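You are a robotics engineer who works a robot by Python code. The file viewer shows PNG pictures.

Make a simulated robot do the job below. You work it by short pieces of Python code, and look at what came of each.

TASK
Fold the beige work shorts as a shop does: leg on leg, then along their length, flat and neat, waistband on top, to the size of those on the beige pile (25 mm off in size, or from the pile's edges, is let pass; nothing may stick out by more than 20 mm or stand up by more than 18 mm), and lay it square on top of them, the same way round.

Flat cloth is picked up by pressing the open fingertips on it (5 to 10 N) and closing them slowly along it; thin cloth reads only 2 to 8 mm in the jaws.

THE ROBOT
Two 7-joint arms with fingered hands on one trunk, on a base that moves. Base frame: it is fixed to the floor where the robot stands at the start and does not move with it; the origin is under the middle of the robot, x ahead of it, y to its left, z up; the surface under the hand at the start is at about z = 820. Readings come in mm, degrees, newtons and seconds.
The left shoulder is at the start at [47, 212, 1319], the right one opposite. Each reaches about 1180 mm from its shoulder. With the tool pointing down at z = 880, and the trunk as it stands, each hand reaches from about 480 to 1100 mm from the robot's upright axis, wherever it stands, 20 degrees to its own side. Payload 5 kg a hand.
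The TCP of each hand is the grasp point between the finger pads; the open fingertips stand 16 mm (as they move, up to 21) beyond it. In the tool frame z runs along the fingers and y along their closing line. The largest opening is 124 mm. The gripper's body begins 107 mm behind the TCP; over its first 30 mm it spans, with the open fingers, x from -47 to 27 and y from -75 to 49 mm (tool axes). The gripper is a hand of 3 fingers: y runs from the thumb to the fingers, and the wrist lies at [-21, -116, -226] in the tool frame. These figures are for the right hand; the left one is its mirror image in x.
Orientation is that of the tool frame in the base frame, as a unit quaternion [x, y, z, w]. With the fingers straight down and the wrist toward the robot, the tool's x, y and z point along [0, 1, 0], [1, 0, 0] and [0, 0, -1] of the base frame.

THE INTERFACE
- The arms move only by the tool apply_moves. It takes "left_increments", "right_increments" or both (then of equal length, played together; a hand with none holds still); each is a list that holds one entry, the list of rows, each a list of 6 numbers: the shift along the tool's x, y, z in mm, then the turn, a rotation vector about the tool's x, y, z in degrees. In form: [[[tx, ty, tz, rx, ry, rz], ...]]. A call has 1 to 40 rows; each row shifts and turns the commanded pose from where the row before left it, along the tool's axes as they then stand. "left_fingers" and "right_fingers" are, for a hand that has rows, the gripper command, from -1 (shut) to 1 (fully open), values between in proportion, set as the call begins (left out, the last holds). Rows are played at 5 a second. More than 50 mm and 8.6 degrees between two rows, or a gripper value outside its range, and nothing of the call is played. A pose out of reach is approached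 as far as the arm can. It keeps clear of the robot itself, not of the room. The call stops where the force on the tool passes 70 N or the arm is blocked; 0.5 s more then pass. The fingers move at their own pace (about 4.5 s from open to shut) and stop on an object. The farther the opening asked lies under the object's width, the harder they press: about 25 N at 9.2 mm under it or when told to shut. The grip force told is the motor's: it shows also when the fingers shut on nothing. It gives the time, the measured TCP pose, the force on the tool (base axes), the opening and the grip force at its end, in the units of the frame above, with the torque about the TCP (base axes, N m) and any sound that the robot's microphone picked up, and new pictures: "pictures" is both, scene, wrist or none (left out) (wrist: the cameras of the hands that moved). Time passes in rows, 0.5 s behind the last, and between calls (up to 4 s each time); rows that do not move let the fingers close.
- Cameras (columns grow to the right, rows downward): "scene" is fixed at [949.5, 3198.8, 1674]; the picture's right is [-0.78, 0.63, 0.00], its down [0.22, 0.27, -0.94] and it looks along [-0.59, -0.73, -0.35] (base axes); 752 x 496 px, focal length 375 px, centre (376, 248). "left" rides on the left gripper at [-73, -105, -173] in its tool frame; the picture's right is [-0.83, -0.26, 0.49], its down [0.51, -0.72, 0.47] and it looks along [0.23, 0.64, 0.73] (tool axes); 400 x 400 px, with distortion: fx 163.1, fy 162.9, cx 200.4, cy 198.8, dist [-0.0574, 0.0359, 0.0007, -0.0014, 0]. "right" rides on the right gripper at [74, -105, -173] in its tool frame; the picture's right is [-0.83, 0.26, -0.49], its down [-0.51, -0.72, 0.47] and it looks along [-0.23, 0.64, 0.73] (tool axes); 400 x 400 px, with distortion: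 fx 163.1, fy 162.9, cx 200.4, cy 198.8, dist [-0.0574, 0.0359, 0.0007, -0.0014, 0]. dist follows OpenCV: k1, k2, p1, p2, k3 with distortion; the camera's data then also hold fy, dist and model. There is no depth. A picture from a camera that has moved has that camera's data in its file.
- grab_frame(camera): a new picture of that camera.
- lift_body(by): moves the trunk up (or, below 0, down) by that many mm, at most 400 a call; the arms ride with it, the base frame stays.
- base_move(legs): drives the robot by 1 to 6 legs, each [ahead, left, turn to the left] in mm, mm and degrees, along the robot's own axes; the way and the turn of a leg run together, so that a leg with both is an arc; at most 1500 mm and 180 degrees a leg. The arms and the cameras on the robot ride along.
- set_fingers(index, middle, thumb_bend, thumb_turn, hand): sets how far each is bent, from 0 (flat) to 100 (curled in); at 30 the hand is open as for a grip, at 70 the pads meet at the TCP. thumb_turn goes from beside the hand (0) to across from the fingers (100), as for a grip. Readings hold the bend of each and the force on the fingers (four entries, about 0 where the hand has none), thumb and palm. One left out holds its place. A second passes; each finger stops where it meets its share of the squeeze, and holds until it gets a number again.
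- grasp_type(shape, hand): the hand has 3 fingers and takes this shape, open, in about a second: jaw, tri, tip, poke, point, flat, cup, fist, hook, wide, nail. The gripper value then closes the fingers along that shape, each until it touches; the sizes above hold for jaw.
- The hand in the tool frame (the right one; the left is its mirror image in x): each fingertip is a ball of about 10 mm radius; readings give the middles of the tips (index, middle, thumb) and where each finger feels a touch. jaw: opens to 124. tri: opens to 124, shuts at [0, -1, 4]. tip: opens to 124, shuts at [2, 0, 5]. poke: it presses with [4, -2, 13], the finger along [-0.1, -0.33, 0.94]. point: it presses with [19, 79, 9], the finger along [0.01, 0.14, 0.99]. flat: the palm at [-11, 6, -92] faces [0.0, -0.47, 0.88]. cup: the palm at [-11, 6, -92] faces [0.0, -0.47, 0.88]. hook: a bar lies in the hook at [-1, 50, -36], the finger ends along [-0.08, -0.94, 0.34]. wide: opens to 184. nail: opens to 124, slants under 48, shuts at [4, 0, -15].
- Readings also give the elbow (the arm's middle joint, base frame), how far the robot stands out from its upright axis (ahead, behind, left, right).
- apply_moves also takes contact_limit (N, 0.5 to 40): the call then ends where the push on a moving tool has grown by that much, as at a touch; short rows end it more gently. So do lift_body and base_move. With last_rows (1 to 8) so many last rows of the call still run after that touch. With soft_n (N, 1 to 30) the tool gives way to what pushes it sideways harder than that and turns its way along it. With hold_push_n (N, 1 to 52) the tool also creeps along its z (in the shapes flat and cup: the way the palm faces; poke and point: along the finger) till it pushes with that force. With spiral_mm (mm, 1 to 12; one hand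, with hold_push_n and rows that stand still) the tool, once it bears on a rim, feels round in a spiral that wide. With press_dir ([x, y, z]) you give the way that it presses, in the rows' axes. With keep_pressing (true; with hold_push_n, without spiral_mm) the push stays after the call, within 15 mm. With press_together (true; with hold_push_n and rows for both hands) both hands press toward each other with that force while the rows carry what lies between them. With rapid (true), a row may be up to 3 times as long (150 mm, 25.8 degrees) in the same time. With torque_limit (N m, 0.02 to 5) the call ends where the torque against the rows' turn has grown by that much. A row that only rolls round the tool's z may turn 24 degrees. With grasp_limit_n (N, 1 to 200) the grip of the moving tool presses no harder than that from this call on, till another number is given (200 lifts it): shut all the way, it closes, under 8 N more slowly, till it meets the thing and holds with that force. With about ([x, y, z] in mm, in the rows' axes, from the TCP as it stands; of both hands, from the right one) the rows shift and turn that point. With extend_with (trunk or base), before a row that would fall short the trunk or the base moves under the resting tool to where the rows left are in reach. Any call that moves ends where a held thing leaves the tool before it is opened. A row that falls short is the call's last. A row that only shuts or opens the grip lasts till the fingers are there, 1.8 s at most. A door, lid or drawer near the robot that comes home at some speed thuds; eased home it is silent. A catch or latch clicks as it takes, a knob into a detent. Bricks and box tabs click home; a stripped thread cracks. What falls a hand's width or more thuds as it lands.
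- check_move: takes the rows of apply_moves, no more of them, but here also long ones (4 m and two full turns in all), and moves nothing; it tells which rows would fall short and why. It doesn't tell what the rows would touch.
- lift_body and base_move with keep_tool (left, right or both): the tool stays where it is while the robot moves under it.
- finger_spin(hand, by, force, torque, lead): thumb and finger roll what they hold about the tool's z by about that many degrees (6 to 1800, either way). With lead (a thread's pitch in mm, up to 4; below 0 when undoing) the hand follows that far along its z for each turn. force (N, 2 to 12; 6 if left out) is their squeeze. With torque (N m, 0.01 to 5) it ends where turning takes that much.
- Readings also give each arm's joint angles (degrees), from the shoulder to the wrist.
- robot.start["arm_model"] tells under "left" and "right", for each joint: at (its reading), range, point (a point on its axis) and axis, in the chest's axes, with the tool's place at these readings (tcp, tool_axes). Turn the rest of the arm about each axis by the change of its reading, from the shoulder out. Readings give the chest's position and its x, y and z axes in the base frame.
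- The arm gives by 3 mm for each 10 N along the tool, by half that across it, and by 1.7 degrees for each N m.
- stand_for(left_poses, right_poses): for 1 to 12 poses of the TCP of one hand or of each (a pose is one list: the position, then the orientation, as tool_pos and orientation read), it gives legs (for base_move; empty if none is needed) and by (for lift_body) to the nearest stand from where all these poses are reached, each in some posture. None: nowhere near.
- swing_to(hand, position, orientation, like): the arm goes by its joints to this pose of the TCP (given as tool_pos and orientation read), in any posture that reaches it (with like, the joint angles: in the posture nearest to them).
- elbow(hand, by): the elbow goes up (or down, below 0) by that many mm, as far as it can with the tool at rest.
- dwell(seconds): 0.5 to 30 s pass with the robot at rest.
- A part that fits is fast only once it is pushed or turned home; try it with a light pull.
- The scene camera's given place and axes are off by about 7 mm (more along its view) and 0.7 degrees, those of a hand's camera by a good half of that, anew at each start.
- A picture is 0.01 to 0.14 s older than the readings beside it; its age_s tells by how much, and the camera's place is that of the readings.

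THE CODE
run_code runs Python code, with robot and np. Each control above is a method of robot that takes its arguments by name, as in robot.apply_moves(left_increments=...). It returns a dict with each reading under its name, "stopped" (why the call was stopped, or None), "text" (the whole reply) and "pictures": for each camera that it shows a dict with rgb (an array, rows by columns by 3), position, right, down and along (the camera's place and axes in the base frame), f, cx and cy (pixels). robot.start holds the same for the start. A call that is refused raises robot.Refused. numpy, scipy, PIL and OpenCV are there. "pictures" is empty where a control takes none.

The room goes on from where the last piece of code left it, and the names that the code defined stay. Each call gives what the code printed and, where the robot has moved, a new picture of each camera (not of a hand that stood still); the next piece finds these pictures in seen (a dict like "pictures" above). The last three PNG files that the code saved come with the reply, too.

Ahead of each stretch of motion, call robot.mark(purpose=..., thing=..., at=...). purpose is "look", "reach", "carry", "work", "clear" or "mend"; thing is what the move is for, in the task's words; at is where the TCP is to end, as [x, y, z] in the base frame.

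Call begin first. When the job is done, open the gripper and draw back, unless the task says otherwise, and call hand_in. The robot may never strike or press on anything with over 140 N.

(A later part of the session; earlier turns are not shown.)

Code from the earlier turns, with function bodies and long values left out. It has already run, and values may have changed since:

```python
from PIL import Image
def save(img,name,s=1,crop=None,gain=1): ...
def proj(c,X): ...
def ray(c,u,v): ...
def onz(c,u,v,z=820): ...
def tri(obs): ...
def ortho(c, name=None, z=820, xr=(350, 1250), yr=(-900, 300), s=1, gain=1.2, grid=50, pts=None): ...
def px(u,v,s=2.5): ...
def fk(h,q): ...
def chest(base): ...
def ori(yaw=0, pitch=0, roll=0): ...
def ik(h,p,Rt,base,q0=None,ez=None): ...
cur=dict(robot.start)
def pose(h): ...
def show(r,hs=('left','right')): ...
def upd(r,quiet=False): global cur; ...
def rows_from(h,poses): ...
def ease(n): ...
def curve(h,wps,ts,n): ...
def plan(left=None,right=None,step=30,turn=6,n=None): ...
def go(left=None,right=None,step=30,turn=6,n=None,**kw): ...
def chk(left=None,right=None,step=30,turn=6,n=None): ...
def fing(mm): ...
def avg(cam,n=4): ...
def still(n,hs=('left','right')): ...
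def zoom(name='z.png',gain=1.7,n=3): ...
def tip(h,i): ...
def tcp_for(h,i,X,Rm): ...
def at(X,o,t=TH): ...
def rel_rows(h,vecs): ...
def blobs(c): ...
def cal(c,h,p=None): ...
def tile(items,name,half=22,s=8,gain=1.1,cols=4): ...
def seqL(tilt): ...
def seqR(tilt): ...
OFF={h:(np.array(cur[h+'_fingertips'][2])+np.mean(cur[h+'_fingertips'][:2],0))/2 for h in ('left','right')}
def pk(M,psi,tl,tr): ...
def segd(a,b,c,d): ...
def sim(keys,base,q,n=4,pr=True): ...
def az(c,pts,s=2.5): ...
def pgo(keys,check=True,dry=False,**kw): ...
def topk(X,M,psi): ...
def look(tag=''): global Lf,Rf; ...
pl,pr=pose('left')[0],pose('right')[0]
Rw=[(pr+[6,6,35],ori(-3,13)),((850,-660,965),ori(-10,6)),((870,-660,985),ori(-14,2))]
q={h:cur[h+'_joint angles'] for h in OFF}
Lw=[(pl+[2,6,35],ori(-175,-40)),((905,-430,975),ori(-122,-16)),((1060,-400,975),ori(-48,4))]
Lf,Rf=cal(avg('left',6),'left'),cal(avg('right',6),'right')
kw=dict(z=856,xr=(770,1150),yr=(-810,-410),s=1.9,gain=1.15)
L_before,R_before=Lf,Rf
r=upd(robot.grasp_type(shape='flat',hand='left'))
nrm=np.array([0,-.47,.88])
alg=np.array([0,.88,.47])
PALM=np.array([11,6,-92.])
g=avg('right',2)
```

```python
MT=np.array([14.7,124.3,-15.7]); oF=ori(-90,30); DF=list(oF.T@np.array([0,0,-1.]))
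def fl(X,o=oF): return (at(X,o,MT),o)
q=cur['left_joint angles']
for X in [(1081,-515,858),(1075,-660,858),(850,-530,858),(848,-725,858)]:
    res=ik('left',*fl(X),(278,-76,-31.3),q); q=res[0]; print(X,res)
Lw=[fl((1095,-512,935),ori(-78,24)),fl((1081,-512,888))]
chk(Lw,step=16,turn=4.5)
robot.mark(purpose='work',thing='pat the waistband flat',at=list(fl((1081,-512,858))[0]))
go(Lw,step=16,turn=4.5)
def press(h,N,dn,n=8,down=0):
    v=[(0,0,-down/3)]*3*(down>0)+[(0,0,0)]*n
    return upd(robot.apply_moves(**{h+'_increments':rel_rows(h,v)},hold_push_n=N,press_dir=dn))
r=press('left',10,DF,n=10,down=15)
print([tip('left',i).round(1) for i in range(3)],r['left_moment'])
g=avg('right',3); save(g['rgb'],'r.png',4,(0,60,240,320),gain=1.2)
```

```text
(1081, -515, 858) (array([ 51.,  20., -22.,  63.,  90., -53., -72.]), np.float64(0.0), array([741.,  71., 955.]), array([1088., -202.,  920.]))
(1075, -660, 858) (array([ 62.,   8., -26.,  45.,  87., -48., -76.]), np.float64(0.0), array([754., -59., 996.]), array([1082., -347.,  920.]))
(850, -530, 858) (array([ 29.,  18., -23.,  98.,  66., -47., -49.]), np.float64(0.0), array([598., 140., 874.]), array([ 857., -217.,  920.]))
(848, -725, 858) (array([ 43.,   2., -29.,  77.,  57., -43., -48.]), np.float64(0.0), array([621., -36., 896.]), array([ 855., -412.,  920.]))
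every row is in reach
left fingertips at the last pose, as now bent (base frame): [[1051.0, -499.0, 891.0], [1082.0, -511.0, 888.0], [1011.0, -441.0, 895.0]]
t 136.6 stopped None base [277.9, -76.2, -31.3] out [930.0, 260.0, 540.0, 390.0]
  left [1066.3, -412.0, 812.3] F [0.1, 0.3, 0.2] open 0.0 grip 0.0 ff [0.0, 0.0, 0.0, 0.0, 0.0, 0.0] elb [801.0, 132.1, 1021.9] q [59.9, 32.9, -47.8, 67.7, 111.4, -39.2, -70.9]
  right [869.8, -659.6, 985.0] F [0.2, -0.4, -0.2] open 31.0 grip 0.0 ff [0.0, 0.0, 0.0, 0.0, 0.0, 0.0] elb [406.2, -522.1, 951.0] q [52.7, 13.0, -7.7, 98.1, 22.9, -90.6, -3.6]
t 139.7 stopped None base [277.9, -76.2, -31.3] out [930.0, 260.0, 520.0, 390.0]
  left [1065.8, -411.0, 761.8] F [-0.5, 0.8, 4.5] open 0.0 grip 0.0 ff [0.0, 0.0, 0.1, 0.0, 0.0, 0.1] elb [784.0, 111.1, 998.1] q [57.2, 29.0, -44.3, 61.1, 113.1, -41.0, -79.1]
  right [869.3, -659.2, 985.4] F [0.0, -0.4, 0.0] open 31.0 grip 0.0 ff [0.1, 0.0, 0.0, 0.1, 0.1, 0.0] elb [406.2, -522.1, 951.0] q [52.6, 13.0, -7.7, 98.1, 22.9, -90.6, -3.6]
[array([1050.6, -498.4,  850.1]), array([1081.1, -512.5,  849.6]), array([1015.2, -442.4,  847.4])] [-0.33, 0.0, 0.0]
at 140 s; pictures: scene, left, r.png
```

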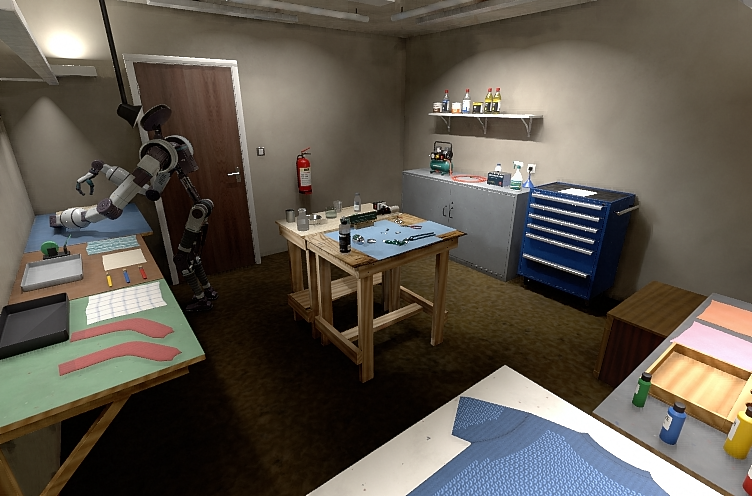

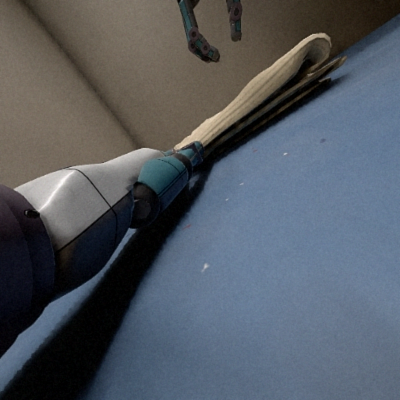

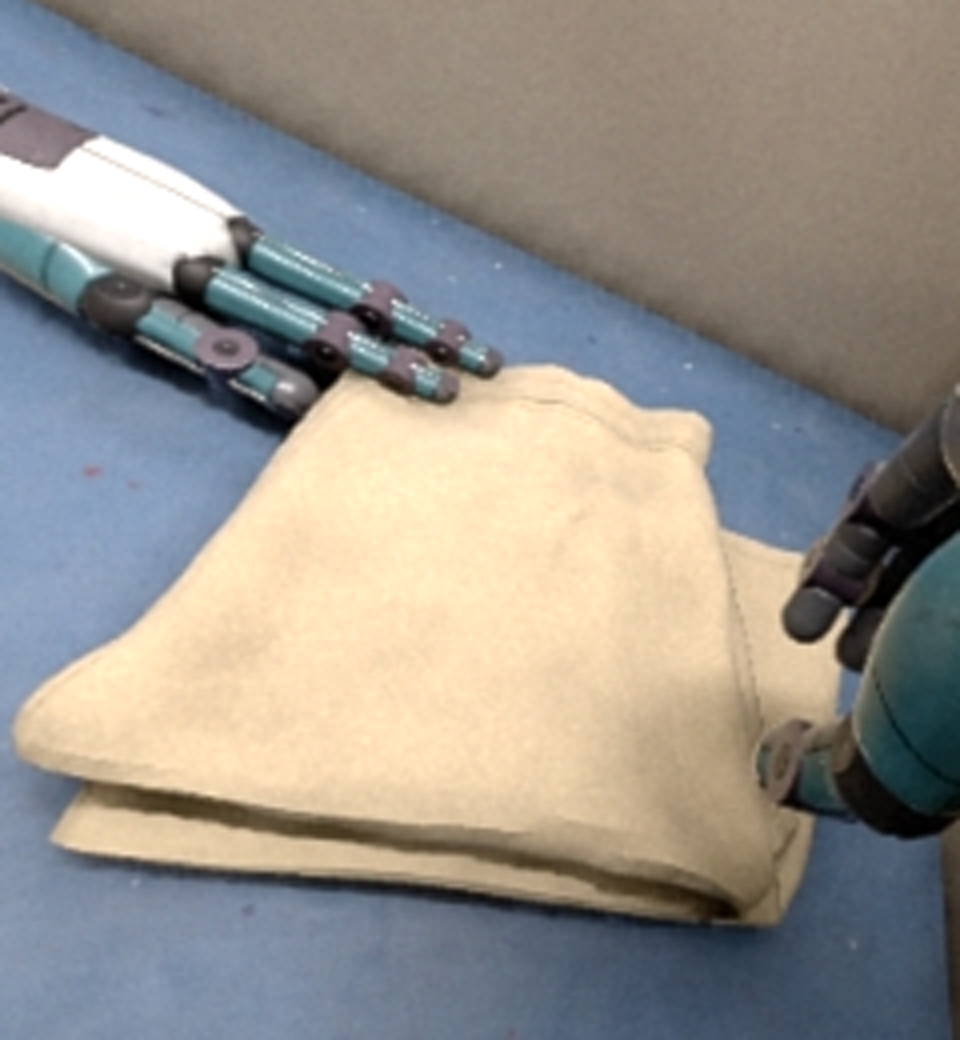

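```python
print(cur['left_fingertips'],cur['left_bend'])
Ls1=cal(avg('left',6),'left'); print(Ls1['position'])
save(Ls1['rgb'],'l.png',6,(160,20,360,180),gain=1.5)
oF=ori(-90,27); DF=list(oF.T@np.array([0,0,-1.]))
Lw=[fl((1080,-514,893),oF),fl((1072,-640,897),oF),fl((1071,-645,872),oF)]
go(Lw,step=15,turn=4)
r=press('left',4,DF,n=10,down=18)
print([tip('left',i).round(1) for i in range(3)],r['left_moment'])
g=avg('right',3); save(g['rgb'],'r.png',4,(0,60,240,320),gain=1.2)
```

```text
[[-15.8, 120.1, -31.5], [14.6, 132.1, -23.9], [-50.9, 70.3, -57.8]] [0.0, 0.0, 70.0, 0.0]
[ 993.91593824 -225.28053132  858.14528906]
t 143.2 stopped None base [277.9, -76.3, -31.3] out [990.0, 260.0, 440.0, 390.0]
  left [1056.4, -543.0, 798.3] F [0.0, 0.0, 0.7] open 119.0 grip 0.0 ff [0.1, 0.0, 0.1, 0.0, 0.1, 0.0] elb [806.1, 1.1, 1033.1] q [67.9, 18.8, -52.0, 52.7, 103.5, -38.3, -67.3]
  right [870.1, -660.0, 984.7] F [-0.2, -0.4, -0.6] open 31.0 grip 0.0 ff [0.0, 0.0, 0.0, 0.0, 0.0, 0.0] elb [406.2, -522.1, 951.0] q [52.7, 13.0, -7.7, 98.0, 22.9, -90.6, -3.6]
t 146.3 stopped None base [277.9, -76.2, -31.3] out [990.0, 260.0, 420.0, 390.0]
  left [1055.7, -542.8, 780.1] F [0.1, 0.5, 3.0] open 0.0 grip 0.0 ff [0.0, 0.0, 0.1, 0.1, 0.0, 0.0] elb [798.2, -8.0, 1026.1] q [66.9, 17.3, -50.4, 50.0, 104.3, -38.9, -70.8]
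  right [869.6, -659.6, 985.0] F [-0.1, -0.3, -0.3] open 31.0 grip 0.0 ff [0.0, 0.0, 0.0, 0.1, 0.0, 0.1] elb [406.2, -522.1, 951.0] q [52.6, 13.0, -7.7, 98.0, 23.0, -90.6, -3.6]
[array([1038.5, -636.1,  860.8]), array([1070.1, -648.5,  860.4]), array([1004. , -578.7,  862.7])] [-0.08, 0.11, -0.01]
at 146 s; pictures: scene, left, l.png, r.png
```

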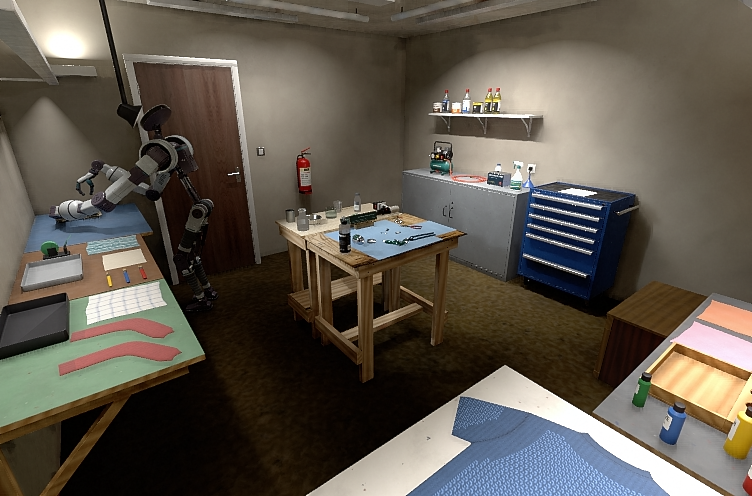

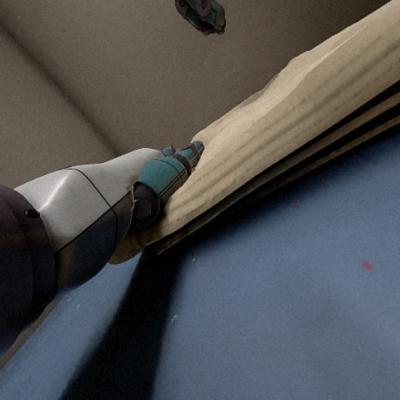

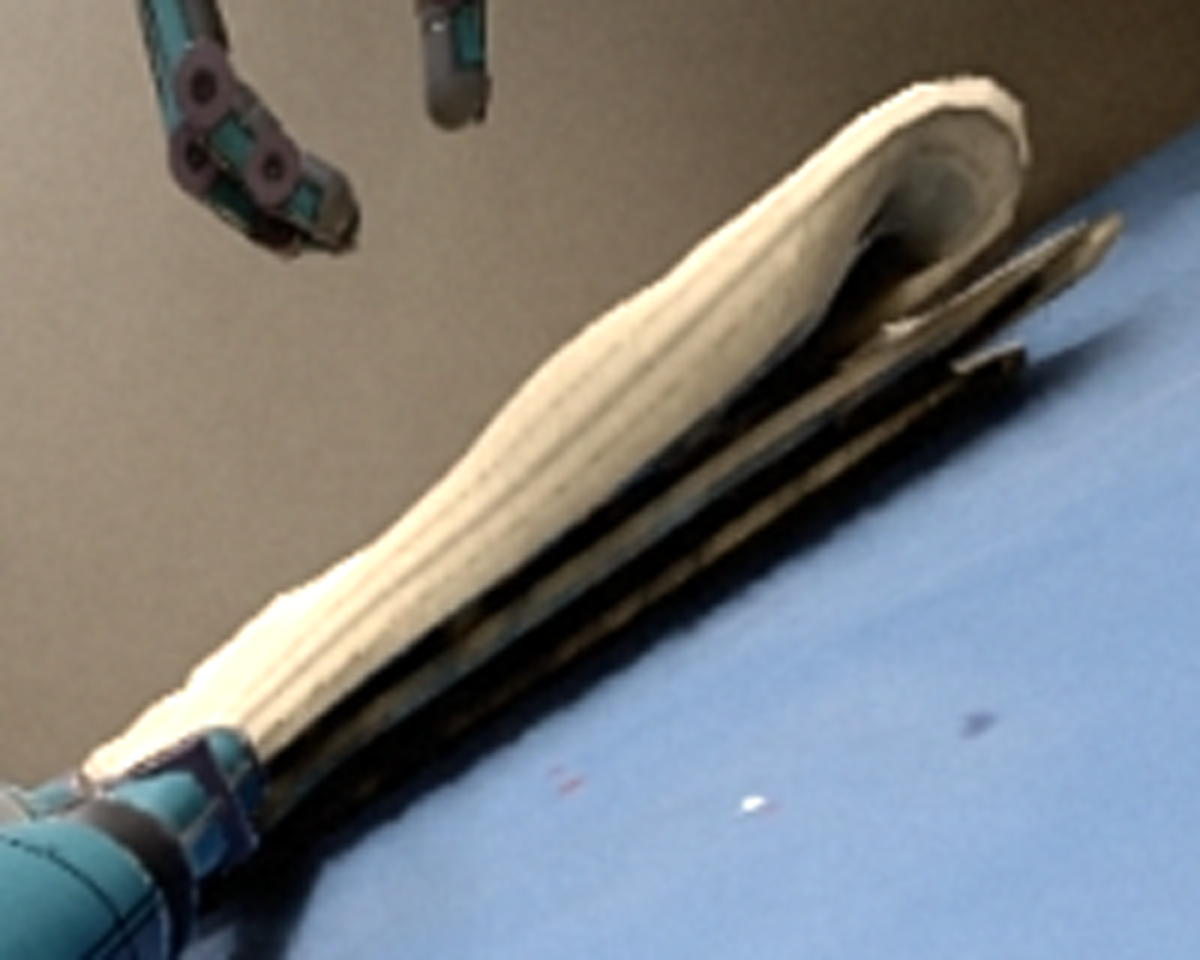

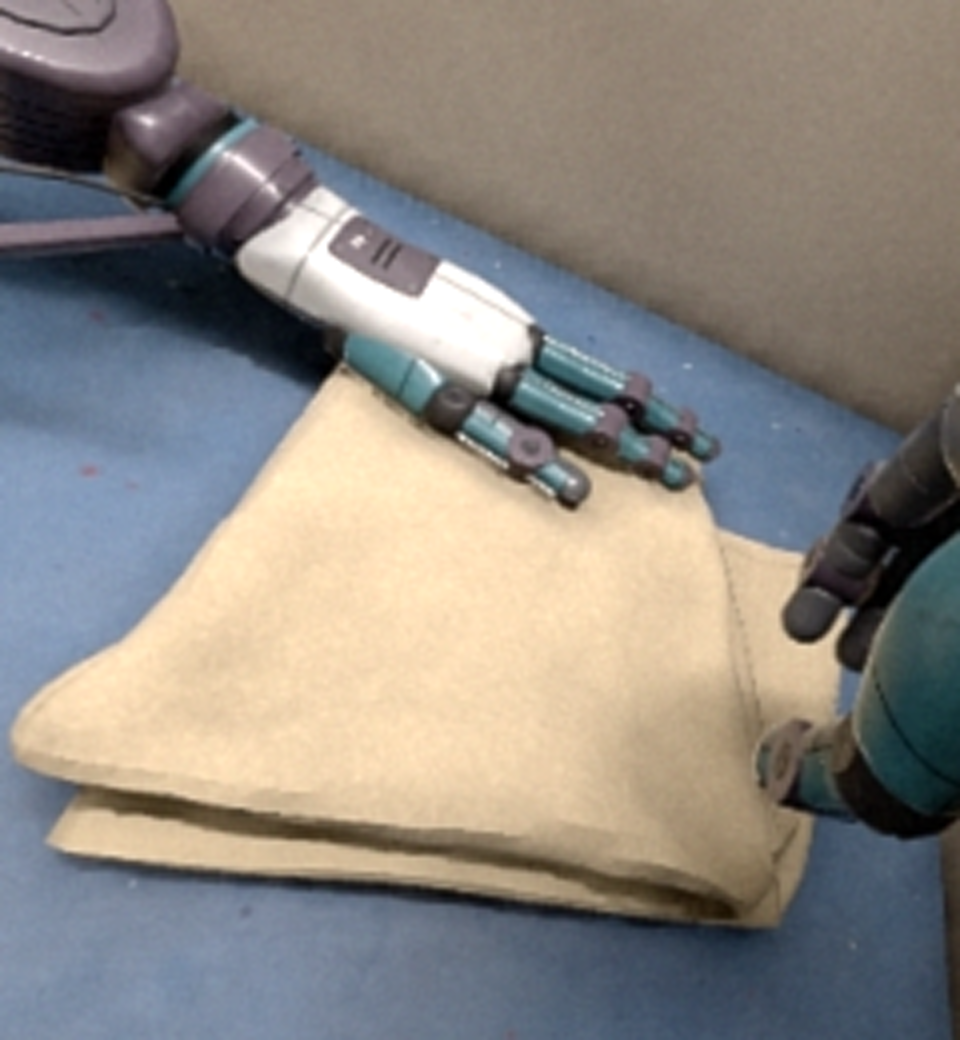

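```python
def ony(c,u,v,y):
    d=ray(c,u,v); return c['position']+d*(y-c['position'][1])/d[1]
def zp(u,v,s=6,o=(160,20)): return (o[0]+(u+.5)/s-.5,o[1]+(v+.5)/s-.5)
for n,uv,y in [('loop top',(930,80),-458),('nose',(1028,150),-460),('top',(800,165),-465),('top',(670,275),-470),('top',(560,350),-470),('top',(400,520),-470),('top',(280,600),-520),('pile corner',(1120,220),-465),('pile edge',(720,450),-465),('pile low corner',(1020,350),-483)]:
    print(n,ony(Ls1,*zp(*uv),y).round())
MT=np.array([14.6,132.1,-23.9]); TT=np.array([-50.9,70.3,-57.8])
X=tip('left',2); o2=ori(-90,21); DF=list(o2.T@np.array([0,0,-1.]))
robot.mark(purpose='work',thing='pat the waistband flat and centre it on the pile',at=list(at(X+[-3,-9,0],o2,TT)))
go([(at(X,o2,TT),o2)],turn=1.5,hold_push_n=5,press_dir=DF)
v=[(0,0,0)]*3+[np.array([-3,-9,0])/5]*5+[(0,0,0)]
r=upd(robot.apply_moves(left_increments=rel_rows('left',v),hold_push_n=6,press_dir=DF))
print([tip('left',i).round(1) for i in range(3)],r['left_moment'])
g=cal(avg('right',4),'right'); kw=dict(z=856,xr=(770,1150),yr=(-810,-410),s=1.9,gain=1.15)
Image.fromarray(np.hstack([ortho(R_before,**kw),ortho(g,**kw)])).save('o.png')
```

```text
loop top [ 843. -458.  876.]
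nose [ 830. -460.  856.]
top [ 861. -465.  879.]
top [ 885. -470.  878.]
top [ 909. -470.  879.]
top [ 953. -470.  870.]
top [ 983. -520.  874.]
pile corner [ 816. -465.  836.]
pile edge [ 891. -465.  844.]
pile low corner [ 823. -483.  824.]
t 147.6 stopped None base [277.9, -76.2, -31.3] out [990.0, 260.0, 440.0, 390.0]
  left [1054.7, -534.2, 780.0] F [0.1, -0.7, 3.6] open 0.0 grip 0.1 ff [0.1, 0.1, 0.1, 0.0, 0.1, 0.0] elb [810.9, -3.0, 1041.0] q [69.2, 18.9, -55.3, 52.0, 98.9, -39.1, -61.9]
  right [869.6, -659.5, 984.7] F [-0.2, -0.3, -0.1] open 31.0 grip 0.0 ff [0.0, 0.0, 0.1, 0.0, 0.1, 0.1] elb [406.2, -522.1, 951.0] q [52.6, 13.0, -7.7, 98.0, 23.0, -90.6, -3.6]
t 150.2 stopped None base [277.9, -76.2, -31.3] out [990.0, 260.0, 430.0, 390.0]
  left [1052.7, -541.4, 777.9] F [0.8, 2.0, 5.4] open 119.0 grip 0.0 ff [0.0, 0.1, 0.0, 0.0, 0.0, 0.0] elb [807.9, -10.8, 1040.0] q [69.2, 17.8, -54.8, 50.7, 99.2, -39.2, -62.8]
  right [869.5, -659.2, 985.4] F [0.1, -0.5, -0.1] open 31.0 grip 0.1 ff [0.0, 0.0, 0.1, 0.0, 0.0, 0.0] elb [406.2, -522.1, 951.0] q [52.6, 13.0, -7.7, 98.0, 23.0, -90.6, -3.6]
[array([1037.7, -640.4,  849.2]), array([1067.3, -654.9,  847.7]), array([1000.6, -584. ,  857.7])] [-0.39, 0.18, -0.04]
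at 151 s; pictures: scene, left, o.png
```

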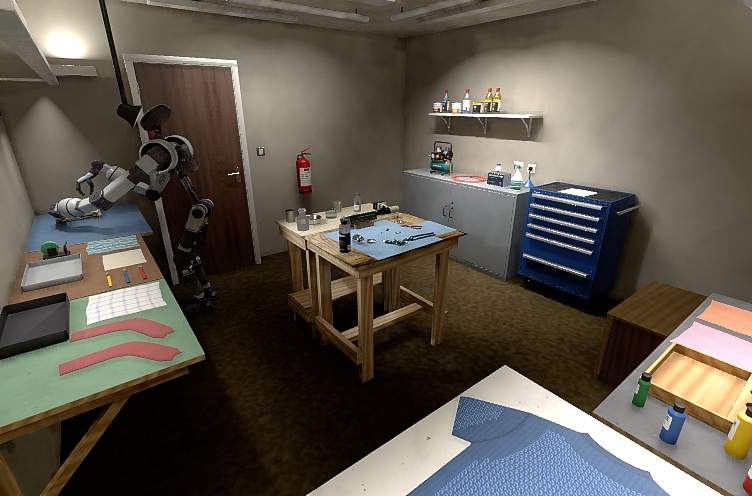

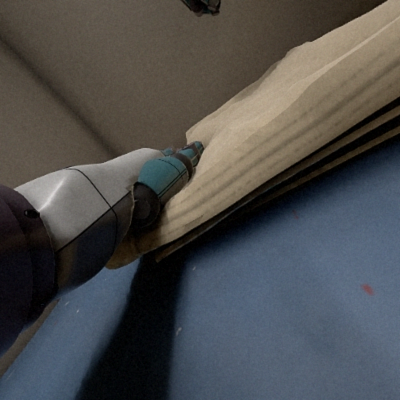

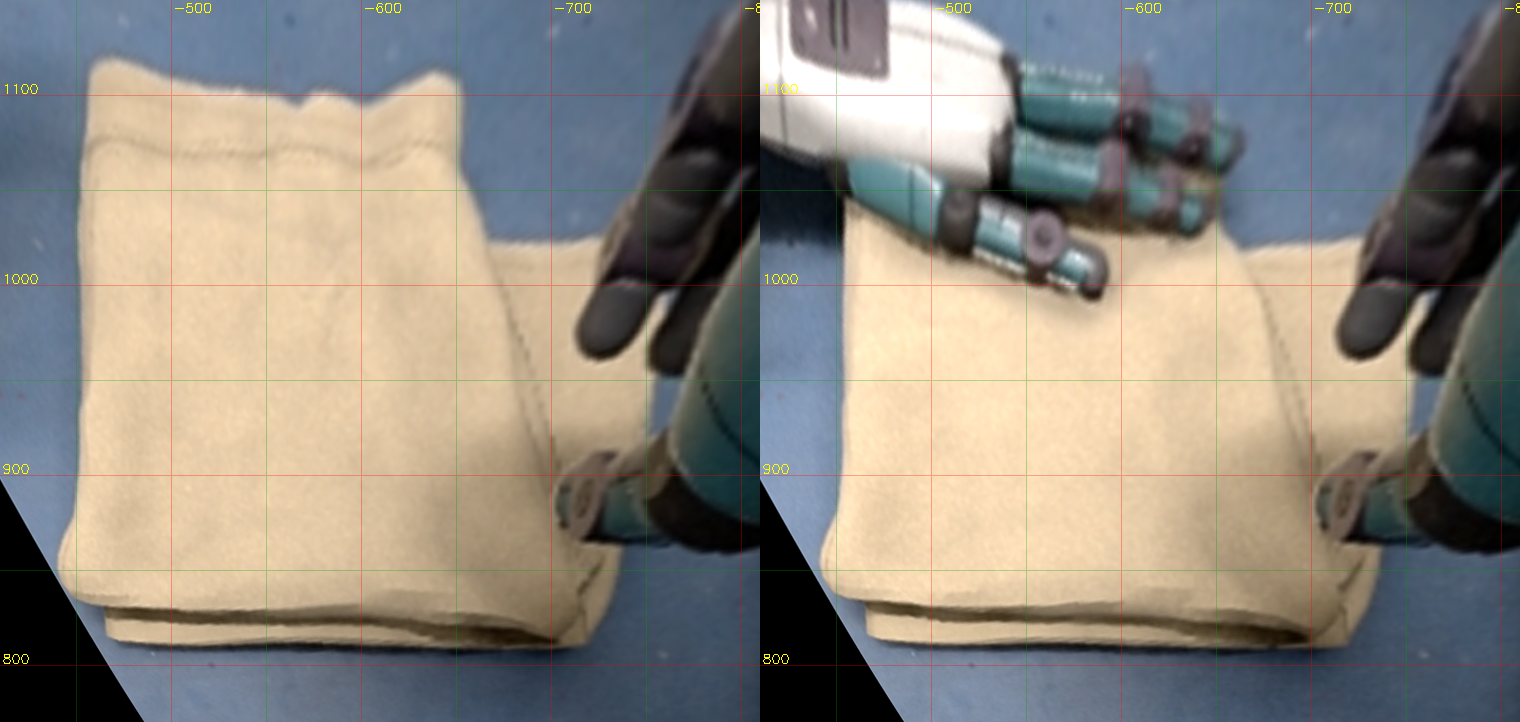

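```python
oF=ori(-88,23); DF=list(oF.T@np.array([0,0,-1.]))
q=cur['left_joint angles']
for X in [(1060,-640,900),(980,-580,905),(872,-525,905),(872,-525,850),(865,-600,900),(862,-700,850)]:
    res=ik('left',*fl(X,oF),(278,-76,-31.3),q); q=res[0]; print(X,res)
Lw=[fl((1066,-650,895),ori(-90,21)),fl((970,-575,915),oF),fl((872,-522,905),oF)]
chk(Lw,step=18,turn=4)
robot.mark(purpose='work',thing='pat the cross fold flat',at=list(fl((872,-522,852),oF)[0]))
go(Lw,step=18,turn=4)
g=cal(avg('right',4),'right'); save(g['rgb'],'r.png',4,(0,60,240,320),gain=1.2)
```

```text
(1060, -640, 900) (array([ 69.,  24., -57.,  63.,  94., -36., -50.]), np.float64(0.0), array([ 821.,   38., 1047.]), array([1056., -333.,  989.]))
(980, -580, 905) (array([ 62.,  34., -58.,  85.,  81., -32., -32.]), np.float64(0.0), array([ 809.,  136., 1033.]), array([ 976., -273.,  994.]))
(872, -525, 905) (array([ 50.,  40., -53., 104.,  62., -33., -15.]), np.float64(0.0), array([ 764.,  213., 1003.]), array([ 868., -218.,  994.]))
(872, -525, 850) (array([ 49.,  39., -55.,  99.,  64., -28., -21.]), np.float64(0.0), array([753., 207., 989.]), array([ 868., -218.,  939.]))
(865, -600, 900) (array([ 53.,  31., -54.,  98.,  57., -35., -13.]), np.float64(0.0), array([763., 139., 981.]), array([ 861., -293.,  989.]))
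(862, -700, 850) (array([ 57.,  19., -57.,  82.,  56., -31., -18.]), np.float64(0.0), array([750.,  36., 966.]), array([ 858., -393.,  939.]))
every row is in reach
left fingertips at the last pose, as now bent (base frame): [[840.0, -512.0, 903.0], [871.0, -525.0, 905.0], [803.0, -456.0, 909.0]]
t 154.9 stopped None base [277.9, -76.2, -31.3] out [880.0, 260.0, 610.0, 390.0]
  left [852.8, -412.1, 829.7] F [0.1, 0.1, 0.2] open 0.0 grip 0.1 ff [0.0, 0.0, 0.1, 0.1, 0.1, 0.1] elb [785.9, 215.2, 1030.2] q [55.3, 42.7, -60.6, 104.5, 59.8, -29.4, -9.5]
  right [869.8, -659.6, 985.2] F [-0.4, -0.6, 0.1] open 31.0 grip 0.1 ff [0.0, 0.1, 0.0, 0.1, 0.0, 0.0] elb [406.2, -522.1, 951.0] q [52.7, 13.0, -7.7, 98.1, 23.0, -90.6, -3.6]
at 155 s; pictures: scene, left, r.png
```

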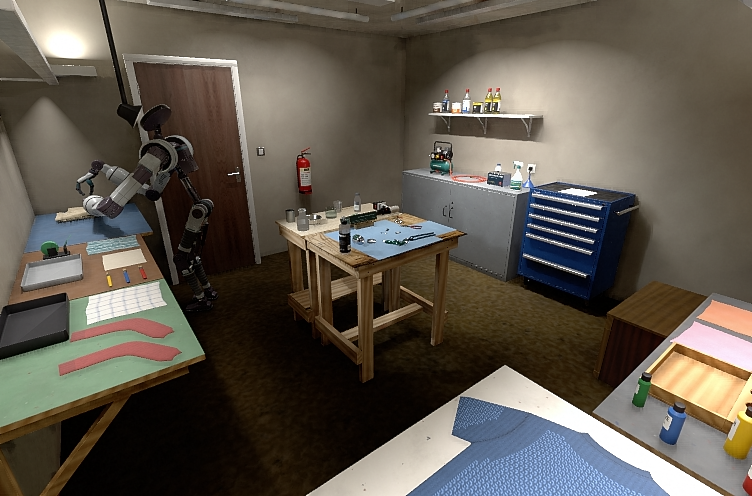

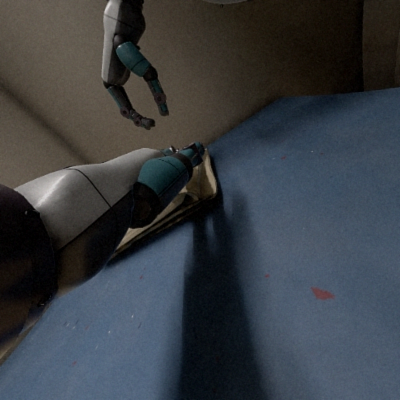

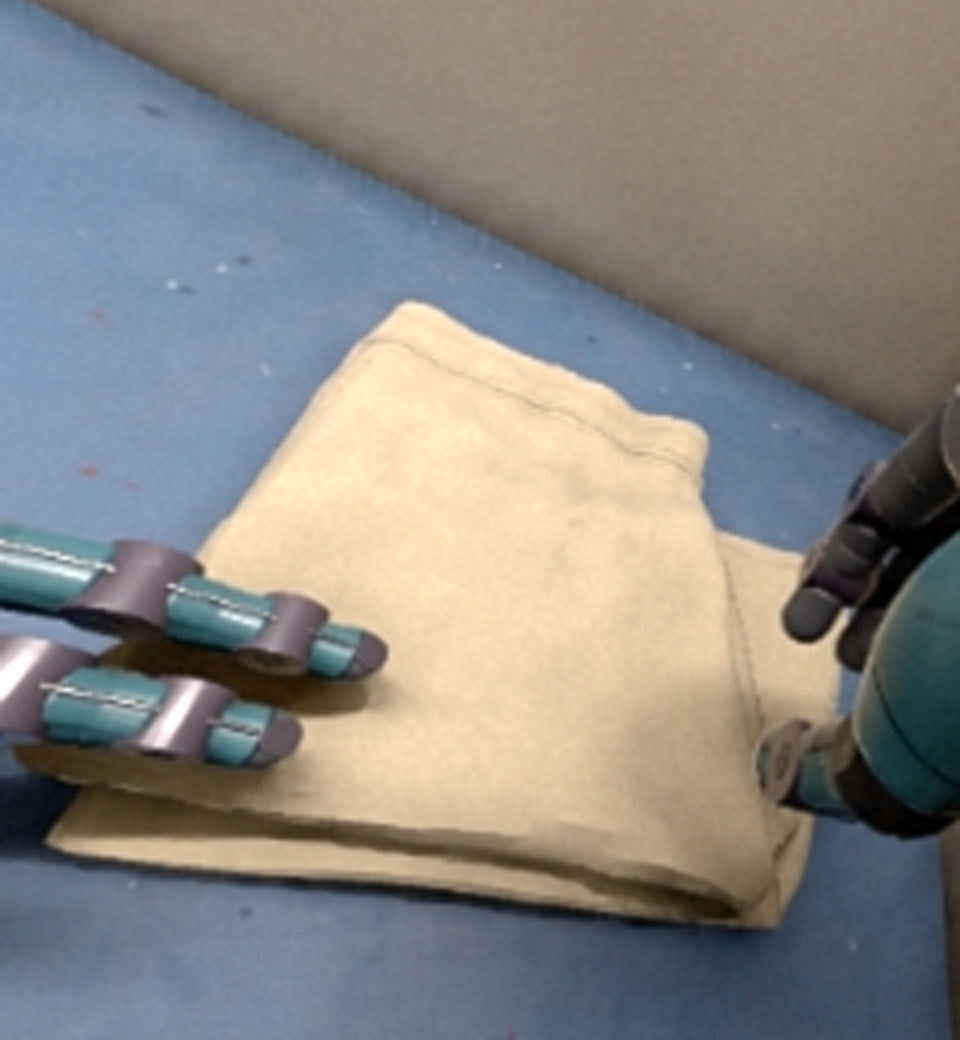

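```python
Rw1=g
r=press('left',10,DF,n=12,down=42)
print([tip('left',i).round(1) for i in range(3)],r['left_moment'])
v=[np.array([-5,-7,0])/5]*5+[(0,0,0)]*2
r=upd(robot.apply_moves(left_increments=rel_rows('left',v),hold_push_n=10,press_dir=DF))
print([tip('left',i).round(1) for i in range(3)],r['left_moment'])
g=cal(avg('right',4),'right'); kw=dict(z=856,xr=(770,1150),yr=(-790,-420),s=1.4,gain=1.15)
Image.fromarray(np.hstack([ortho(c,**kw) for c in (R_before,Rw1,g)])).save('o.png')
```

```text
t 158.6 stopped None base [277.9, -76.2, -31.3] out [880.0, 260.0, 600.0, 390.0]
  left [852.9, -413.6, 775.5] F [0.1, -1.1, 9.7] open 0.0 grip 0.1 ff [0.0, 0.0, 0.0, 0.0, 0.0, 0.0] elb [775.0, 210.0, 1015.1] q [53.3, 41.2, -63.2, 98.9, 63.4, -22.3, -16.4]
  right [869.2, -659.3, 985.4] F [-0.3, -0.3, 0.0] open 31.0 grip 0.2 ff [0.0, 0.0, 0.1, 0.1, 0.1, 0.1] elb [406.2, -522.1, 951.0] q [52.7, 13.0, -7.7, 98.1, 23.0, -90.6, -3.6]
[array([ 840.3, -510.8,  850.8]), array([ 871.7, -522.5,  851.1]), array([ 802.9, -454.8,  856.9])] [-0.79, -0.05, -0.03]
t 160.6 stopped None base [277.9, -76.2, -31.3] out [880.0, 260.0, 590.0, 390.0]
  left [848.4, -419.6, 775.0] F [1.9, 2.4, 9.1] open 0.0 grip 0.1 ff [0.1, 0.1, 0.0, 0.0, 0.1, 0.1] elb [772.1, 206.2, 1009.0] q [52.7, 40.4, -62.6, 99.0, 61.5, -22.4, -15.0]
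  right [869.5, -659.0, 985.6] F [-0.3, -0.4, 0.0] open 31.0 grip 0.0 ff [0.0, 0.0, 0.0, 0.1, 0.0, 0.0] elb [406.2, -522.1, 951.0] q [52.7, 13.0, -7.7, 98.1, 23.0, -90.6, -3.6]
[array([ 836.8, -516.4,  850.9]), array([ 868.3, -527.9,  851.2]), array([ 799. , -460.6,  856.9])] [-1.06, 0.05, 0.21]
at 162 s; pictures: scene, left, o.png
```

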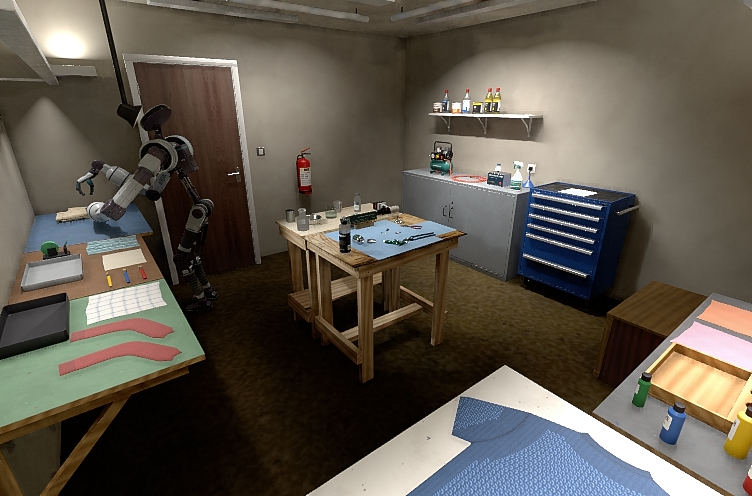

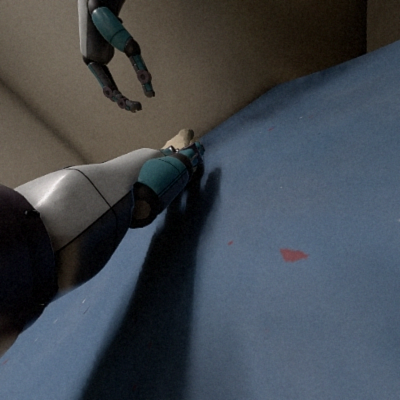

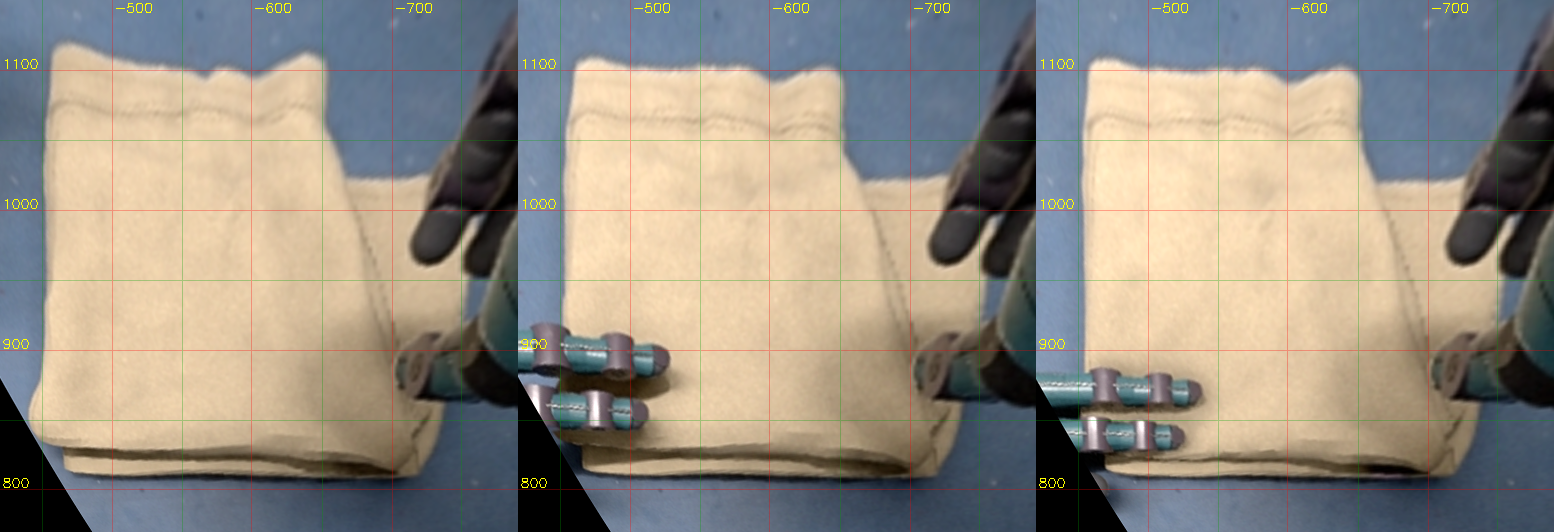

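```python
oG=ori(-90,26); DG=list(oG.T@np.array([0,0,-1.]))
Lw=[fl((868,-530,888),oF),fl((862,-640,897),oG),fl((858,-700,888),oG)]
chk(Lw,step=17)
robot.mark(purpose='work',thing='pat the cross fold flat',at=list(fl((858,-700,851),oG)[0]))
go(Lw,step=17)
r=press('left',13,DG,n=13,down=27)
print([tip('left',i).round(1) for i in range(3)],r['left_moment'])
g=cal(avg('right',4),'right'); save(g['rgb'],'r.png',4,(0,60,240,320),gain=1.2)
```

```text
every row is in reach
left fingertips at the last pose, as now bent (base frame): [[824.0, -689.0, 872.0], [855.0, -702.0, 871.0], [789.0, -631.0, 877.0]]
t 164.6 stopped None base [277.9, -76.2, -31.3] out [880.0, 260.0, 450.0, 390.0]
  left [840.9, -592.1, 796.6] F [0.1, 0.3, 0.5] open 0.0 grip 0.0 ff [0.0, 0.1, 0.0, 0.1, 0.0, 0.1] elb [781.1, 39.0, 995.2] q [61.7, 21.7, -64.2, 82.6, 62.0, -28.0, -17.0]
  right [869.8, -659.8, 985.2] F [-0.1, -0.3, -0.1] open 31.0 grip 0.1 ff [0.0, 0.0, 0.0, 0.0, 0.0, 0.1] elb [406.2, -522.1, 951.0] q [52.7, 13.0, -7.7, 98.1, 22.9, -90.6, -3.6]
t 168.5 stopped None base [277.9, -76.2, -31.3] out [880.0, 260.0, 450.0, 390.0]
  left [840.3, -593.7, 771.3] F [-0.6, -1.0, 14.2] open 0.0 grip 0.0 ff [0.1, 0.1, 0.0, 0.0, 0.0, 0.0] elb [773.0, 37.1, 987.0] q [60.6, 21.0, -65.1, 79.6, 65.8, -23.9, -22.4]
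  right [869.0, -659.0, 985.8] F [-0.4, -0.4, 0.0] open 31.0 grip 0.0 ff [0.1, 0.1, 0.1, 0.0, 0.1, 0.0] elb [406.2, -522.1, 951.0] q [52.7, 13.0, -7.7, 98.1, 23.0, -90.6, -3.6]
[array([ 823.3, -687.9,  847.6]), array([ 854.4, -701.2,  849.9]), array([ 788.5, -630.5,  854.4])] [-0.7, -0.09, -0.02]
at 169 s; pictures: scene, left, r.png
```

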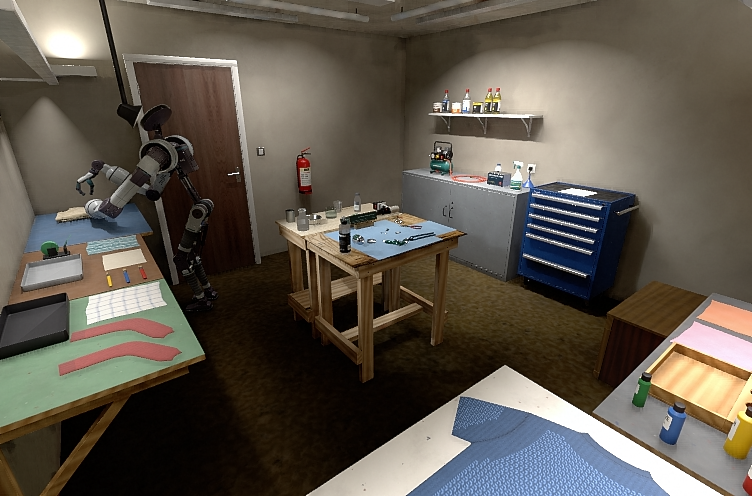

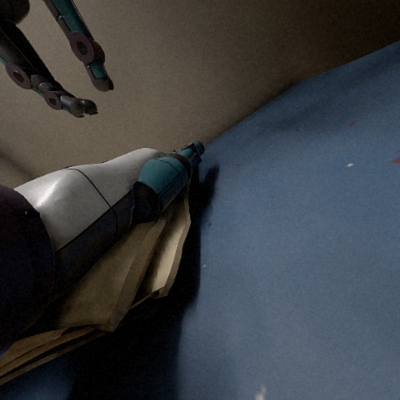

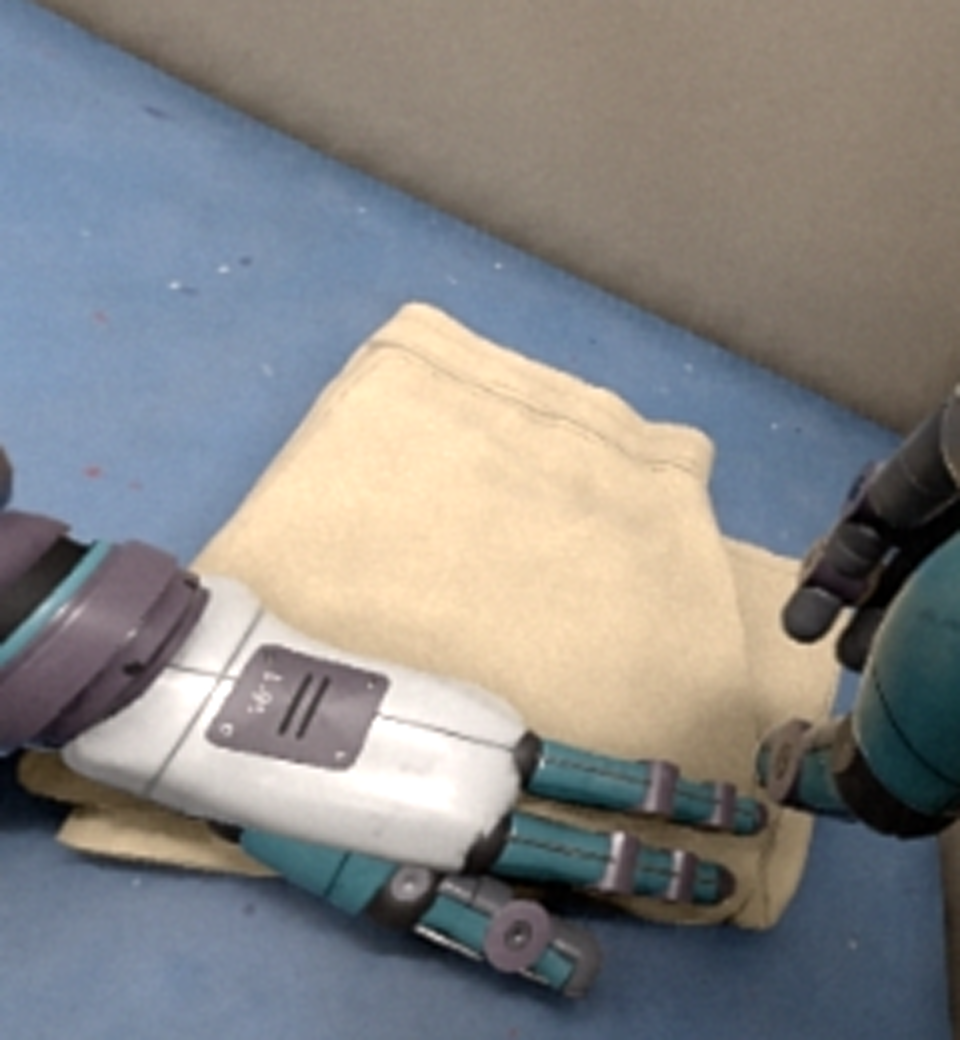

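```python
oG=ori(-90,25); DG=list(oG.T@np.array([0,0,-1.]))
Lw=[fl((856,-698,893),oG),fl((910,-590,903),oG),fl((938,-532,893),oG)]
robot.mark(purpose='work',thing='pat the centre fold flat',at=list(fl((938,-532,852),oG)[0]))
go(Lw,step=17)
r=press('left',12,DG,n=12,down=30)
print([tip('left',i).round(1) for i in range(3)],r['left_moment'])
robot.mark(purpose='look',thing='height of the folded shorts, seen from the side',at=list(fl((1140,-440,870),oG)[0]))
Lw=[fl((938,-528,895),oG),fl((1050,-455,900),oG),fl((1135,-425,872),ori(-88,25))]
chk(Lw,step=18)
go(Lw,step=18)
Ls2=cal(avg('left',8),'left'); Rw2=cal(avg('right',6),'right'); print(Ls2['position'])
save(Ls2['rgb'],'l.png',5,(160,0,400,190),gain=1.5)
save(Rw2['rgb'],'r.png',4,(0,60,240,320),gain=1.2)
Image.fromarray(np.hstack([ortho(c,**kw) for c in (R_before,Rw2)])).save('o.png')
```

```text
t 172.1 stopped None base [277.9, -76.2, -31.3] out [880.0, 260.0, 590.0, 390.0]
  left [923.5, -422.2, 812.8] F [0.0, 0.2, 0.4] open 119.0 grip 0.0 ff [0.1, 0.0, 0.0, 0.0, 0.0, 0.0] elb [799.9, 187.1, 1036.0] q [59.0, 40.1, -60.5, 91.5, 84.4, -28.5, -35.4]
  right [869.8, -659.6, 985.2] F [-0.2, -0.5, -0.5] open 31.0 grip 0.0 ff [0.1, 0.1, 0.0, 0.1, 0.0, 0.0] elb [406.2, -522.1, 951.0] q [52.7, 13.0, -7.7, 98.1, 23.0, -90.6, -3.6]
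t 175.6 stopped None base [277.9, -76.2, -31.3] out [880.0, 260.0, 580.0, 390.0]
  left [924.7, -423.0, 772.0] F [0.2, -0.7, 11.8] open 0.0 grip 0.0 ff [0.1, 0.0, 0.1, 0.1, 0.0, 0.0] elb [783.0, 180.0, 1012.2] q [55.3, 37.8, -58.7, 87.1, 90.1, -26.1, -45.4]
  right [869.0, -659.2, 985.5] F [-0.6, -0.3, -0.3] open 31.0 grip 0.0 ff [0.1, 0.0, 0.0, 0.0, 0.0, 0.0] elb [406.2, -522.1, 951.0] q [52.6, 13.0, -7.7, 98.0, 23.0, -90.6, -3.6]
[array([ 908.7, -517.5,  849.6]), array([ 939.7, -530.8,  850. ]), array([ 877.1, -463. ,  854.5])] [-1.02, 0.03, 0.0]
every row is in reach
left fingertips at the last pose, as now bent (base frame): [[1104.0, -414.0, 864.0], [1135.0, -427.0, 864.0], [1071.0, -360.0, 872.0]]
t 179.1 stopped None base [277.9, -76.2, -31.3] out [930.0, 260.0, 580.0, 390.0]
  left [1116.9, -315.6, 789.6] F [0.0, 0.0, 0.6] open 0.0 grip 0.0 ff [0.1, 0.0, 0.1, 0.0, 0.0, 0.1] elb [809.0, 167.0, 1040.1] q [60.3, 37.7, -46.6, 63.7, 109.6, -45.6, -70.8]
  right [869.7, -659.8, 984.9] F [-0.4, -0.5, -0.3] open 31.0 grip 0.1 ff [0.0, 0.1, 0.0, 0.1, 0.0, 0.0] elb [406.2, -522.1, 951.0] q [52.7, 13.0, -7.7, 98.0, 22.9, -90.6, -3.6]
[1042.15437933 -146.1636925   910.57393485]
at 179 s; pictures: scene, left, l.png, r.png, o.png
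```

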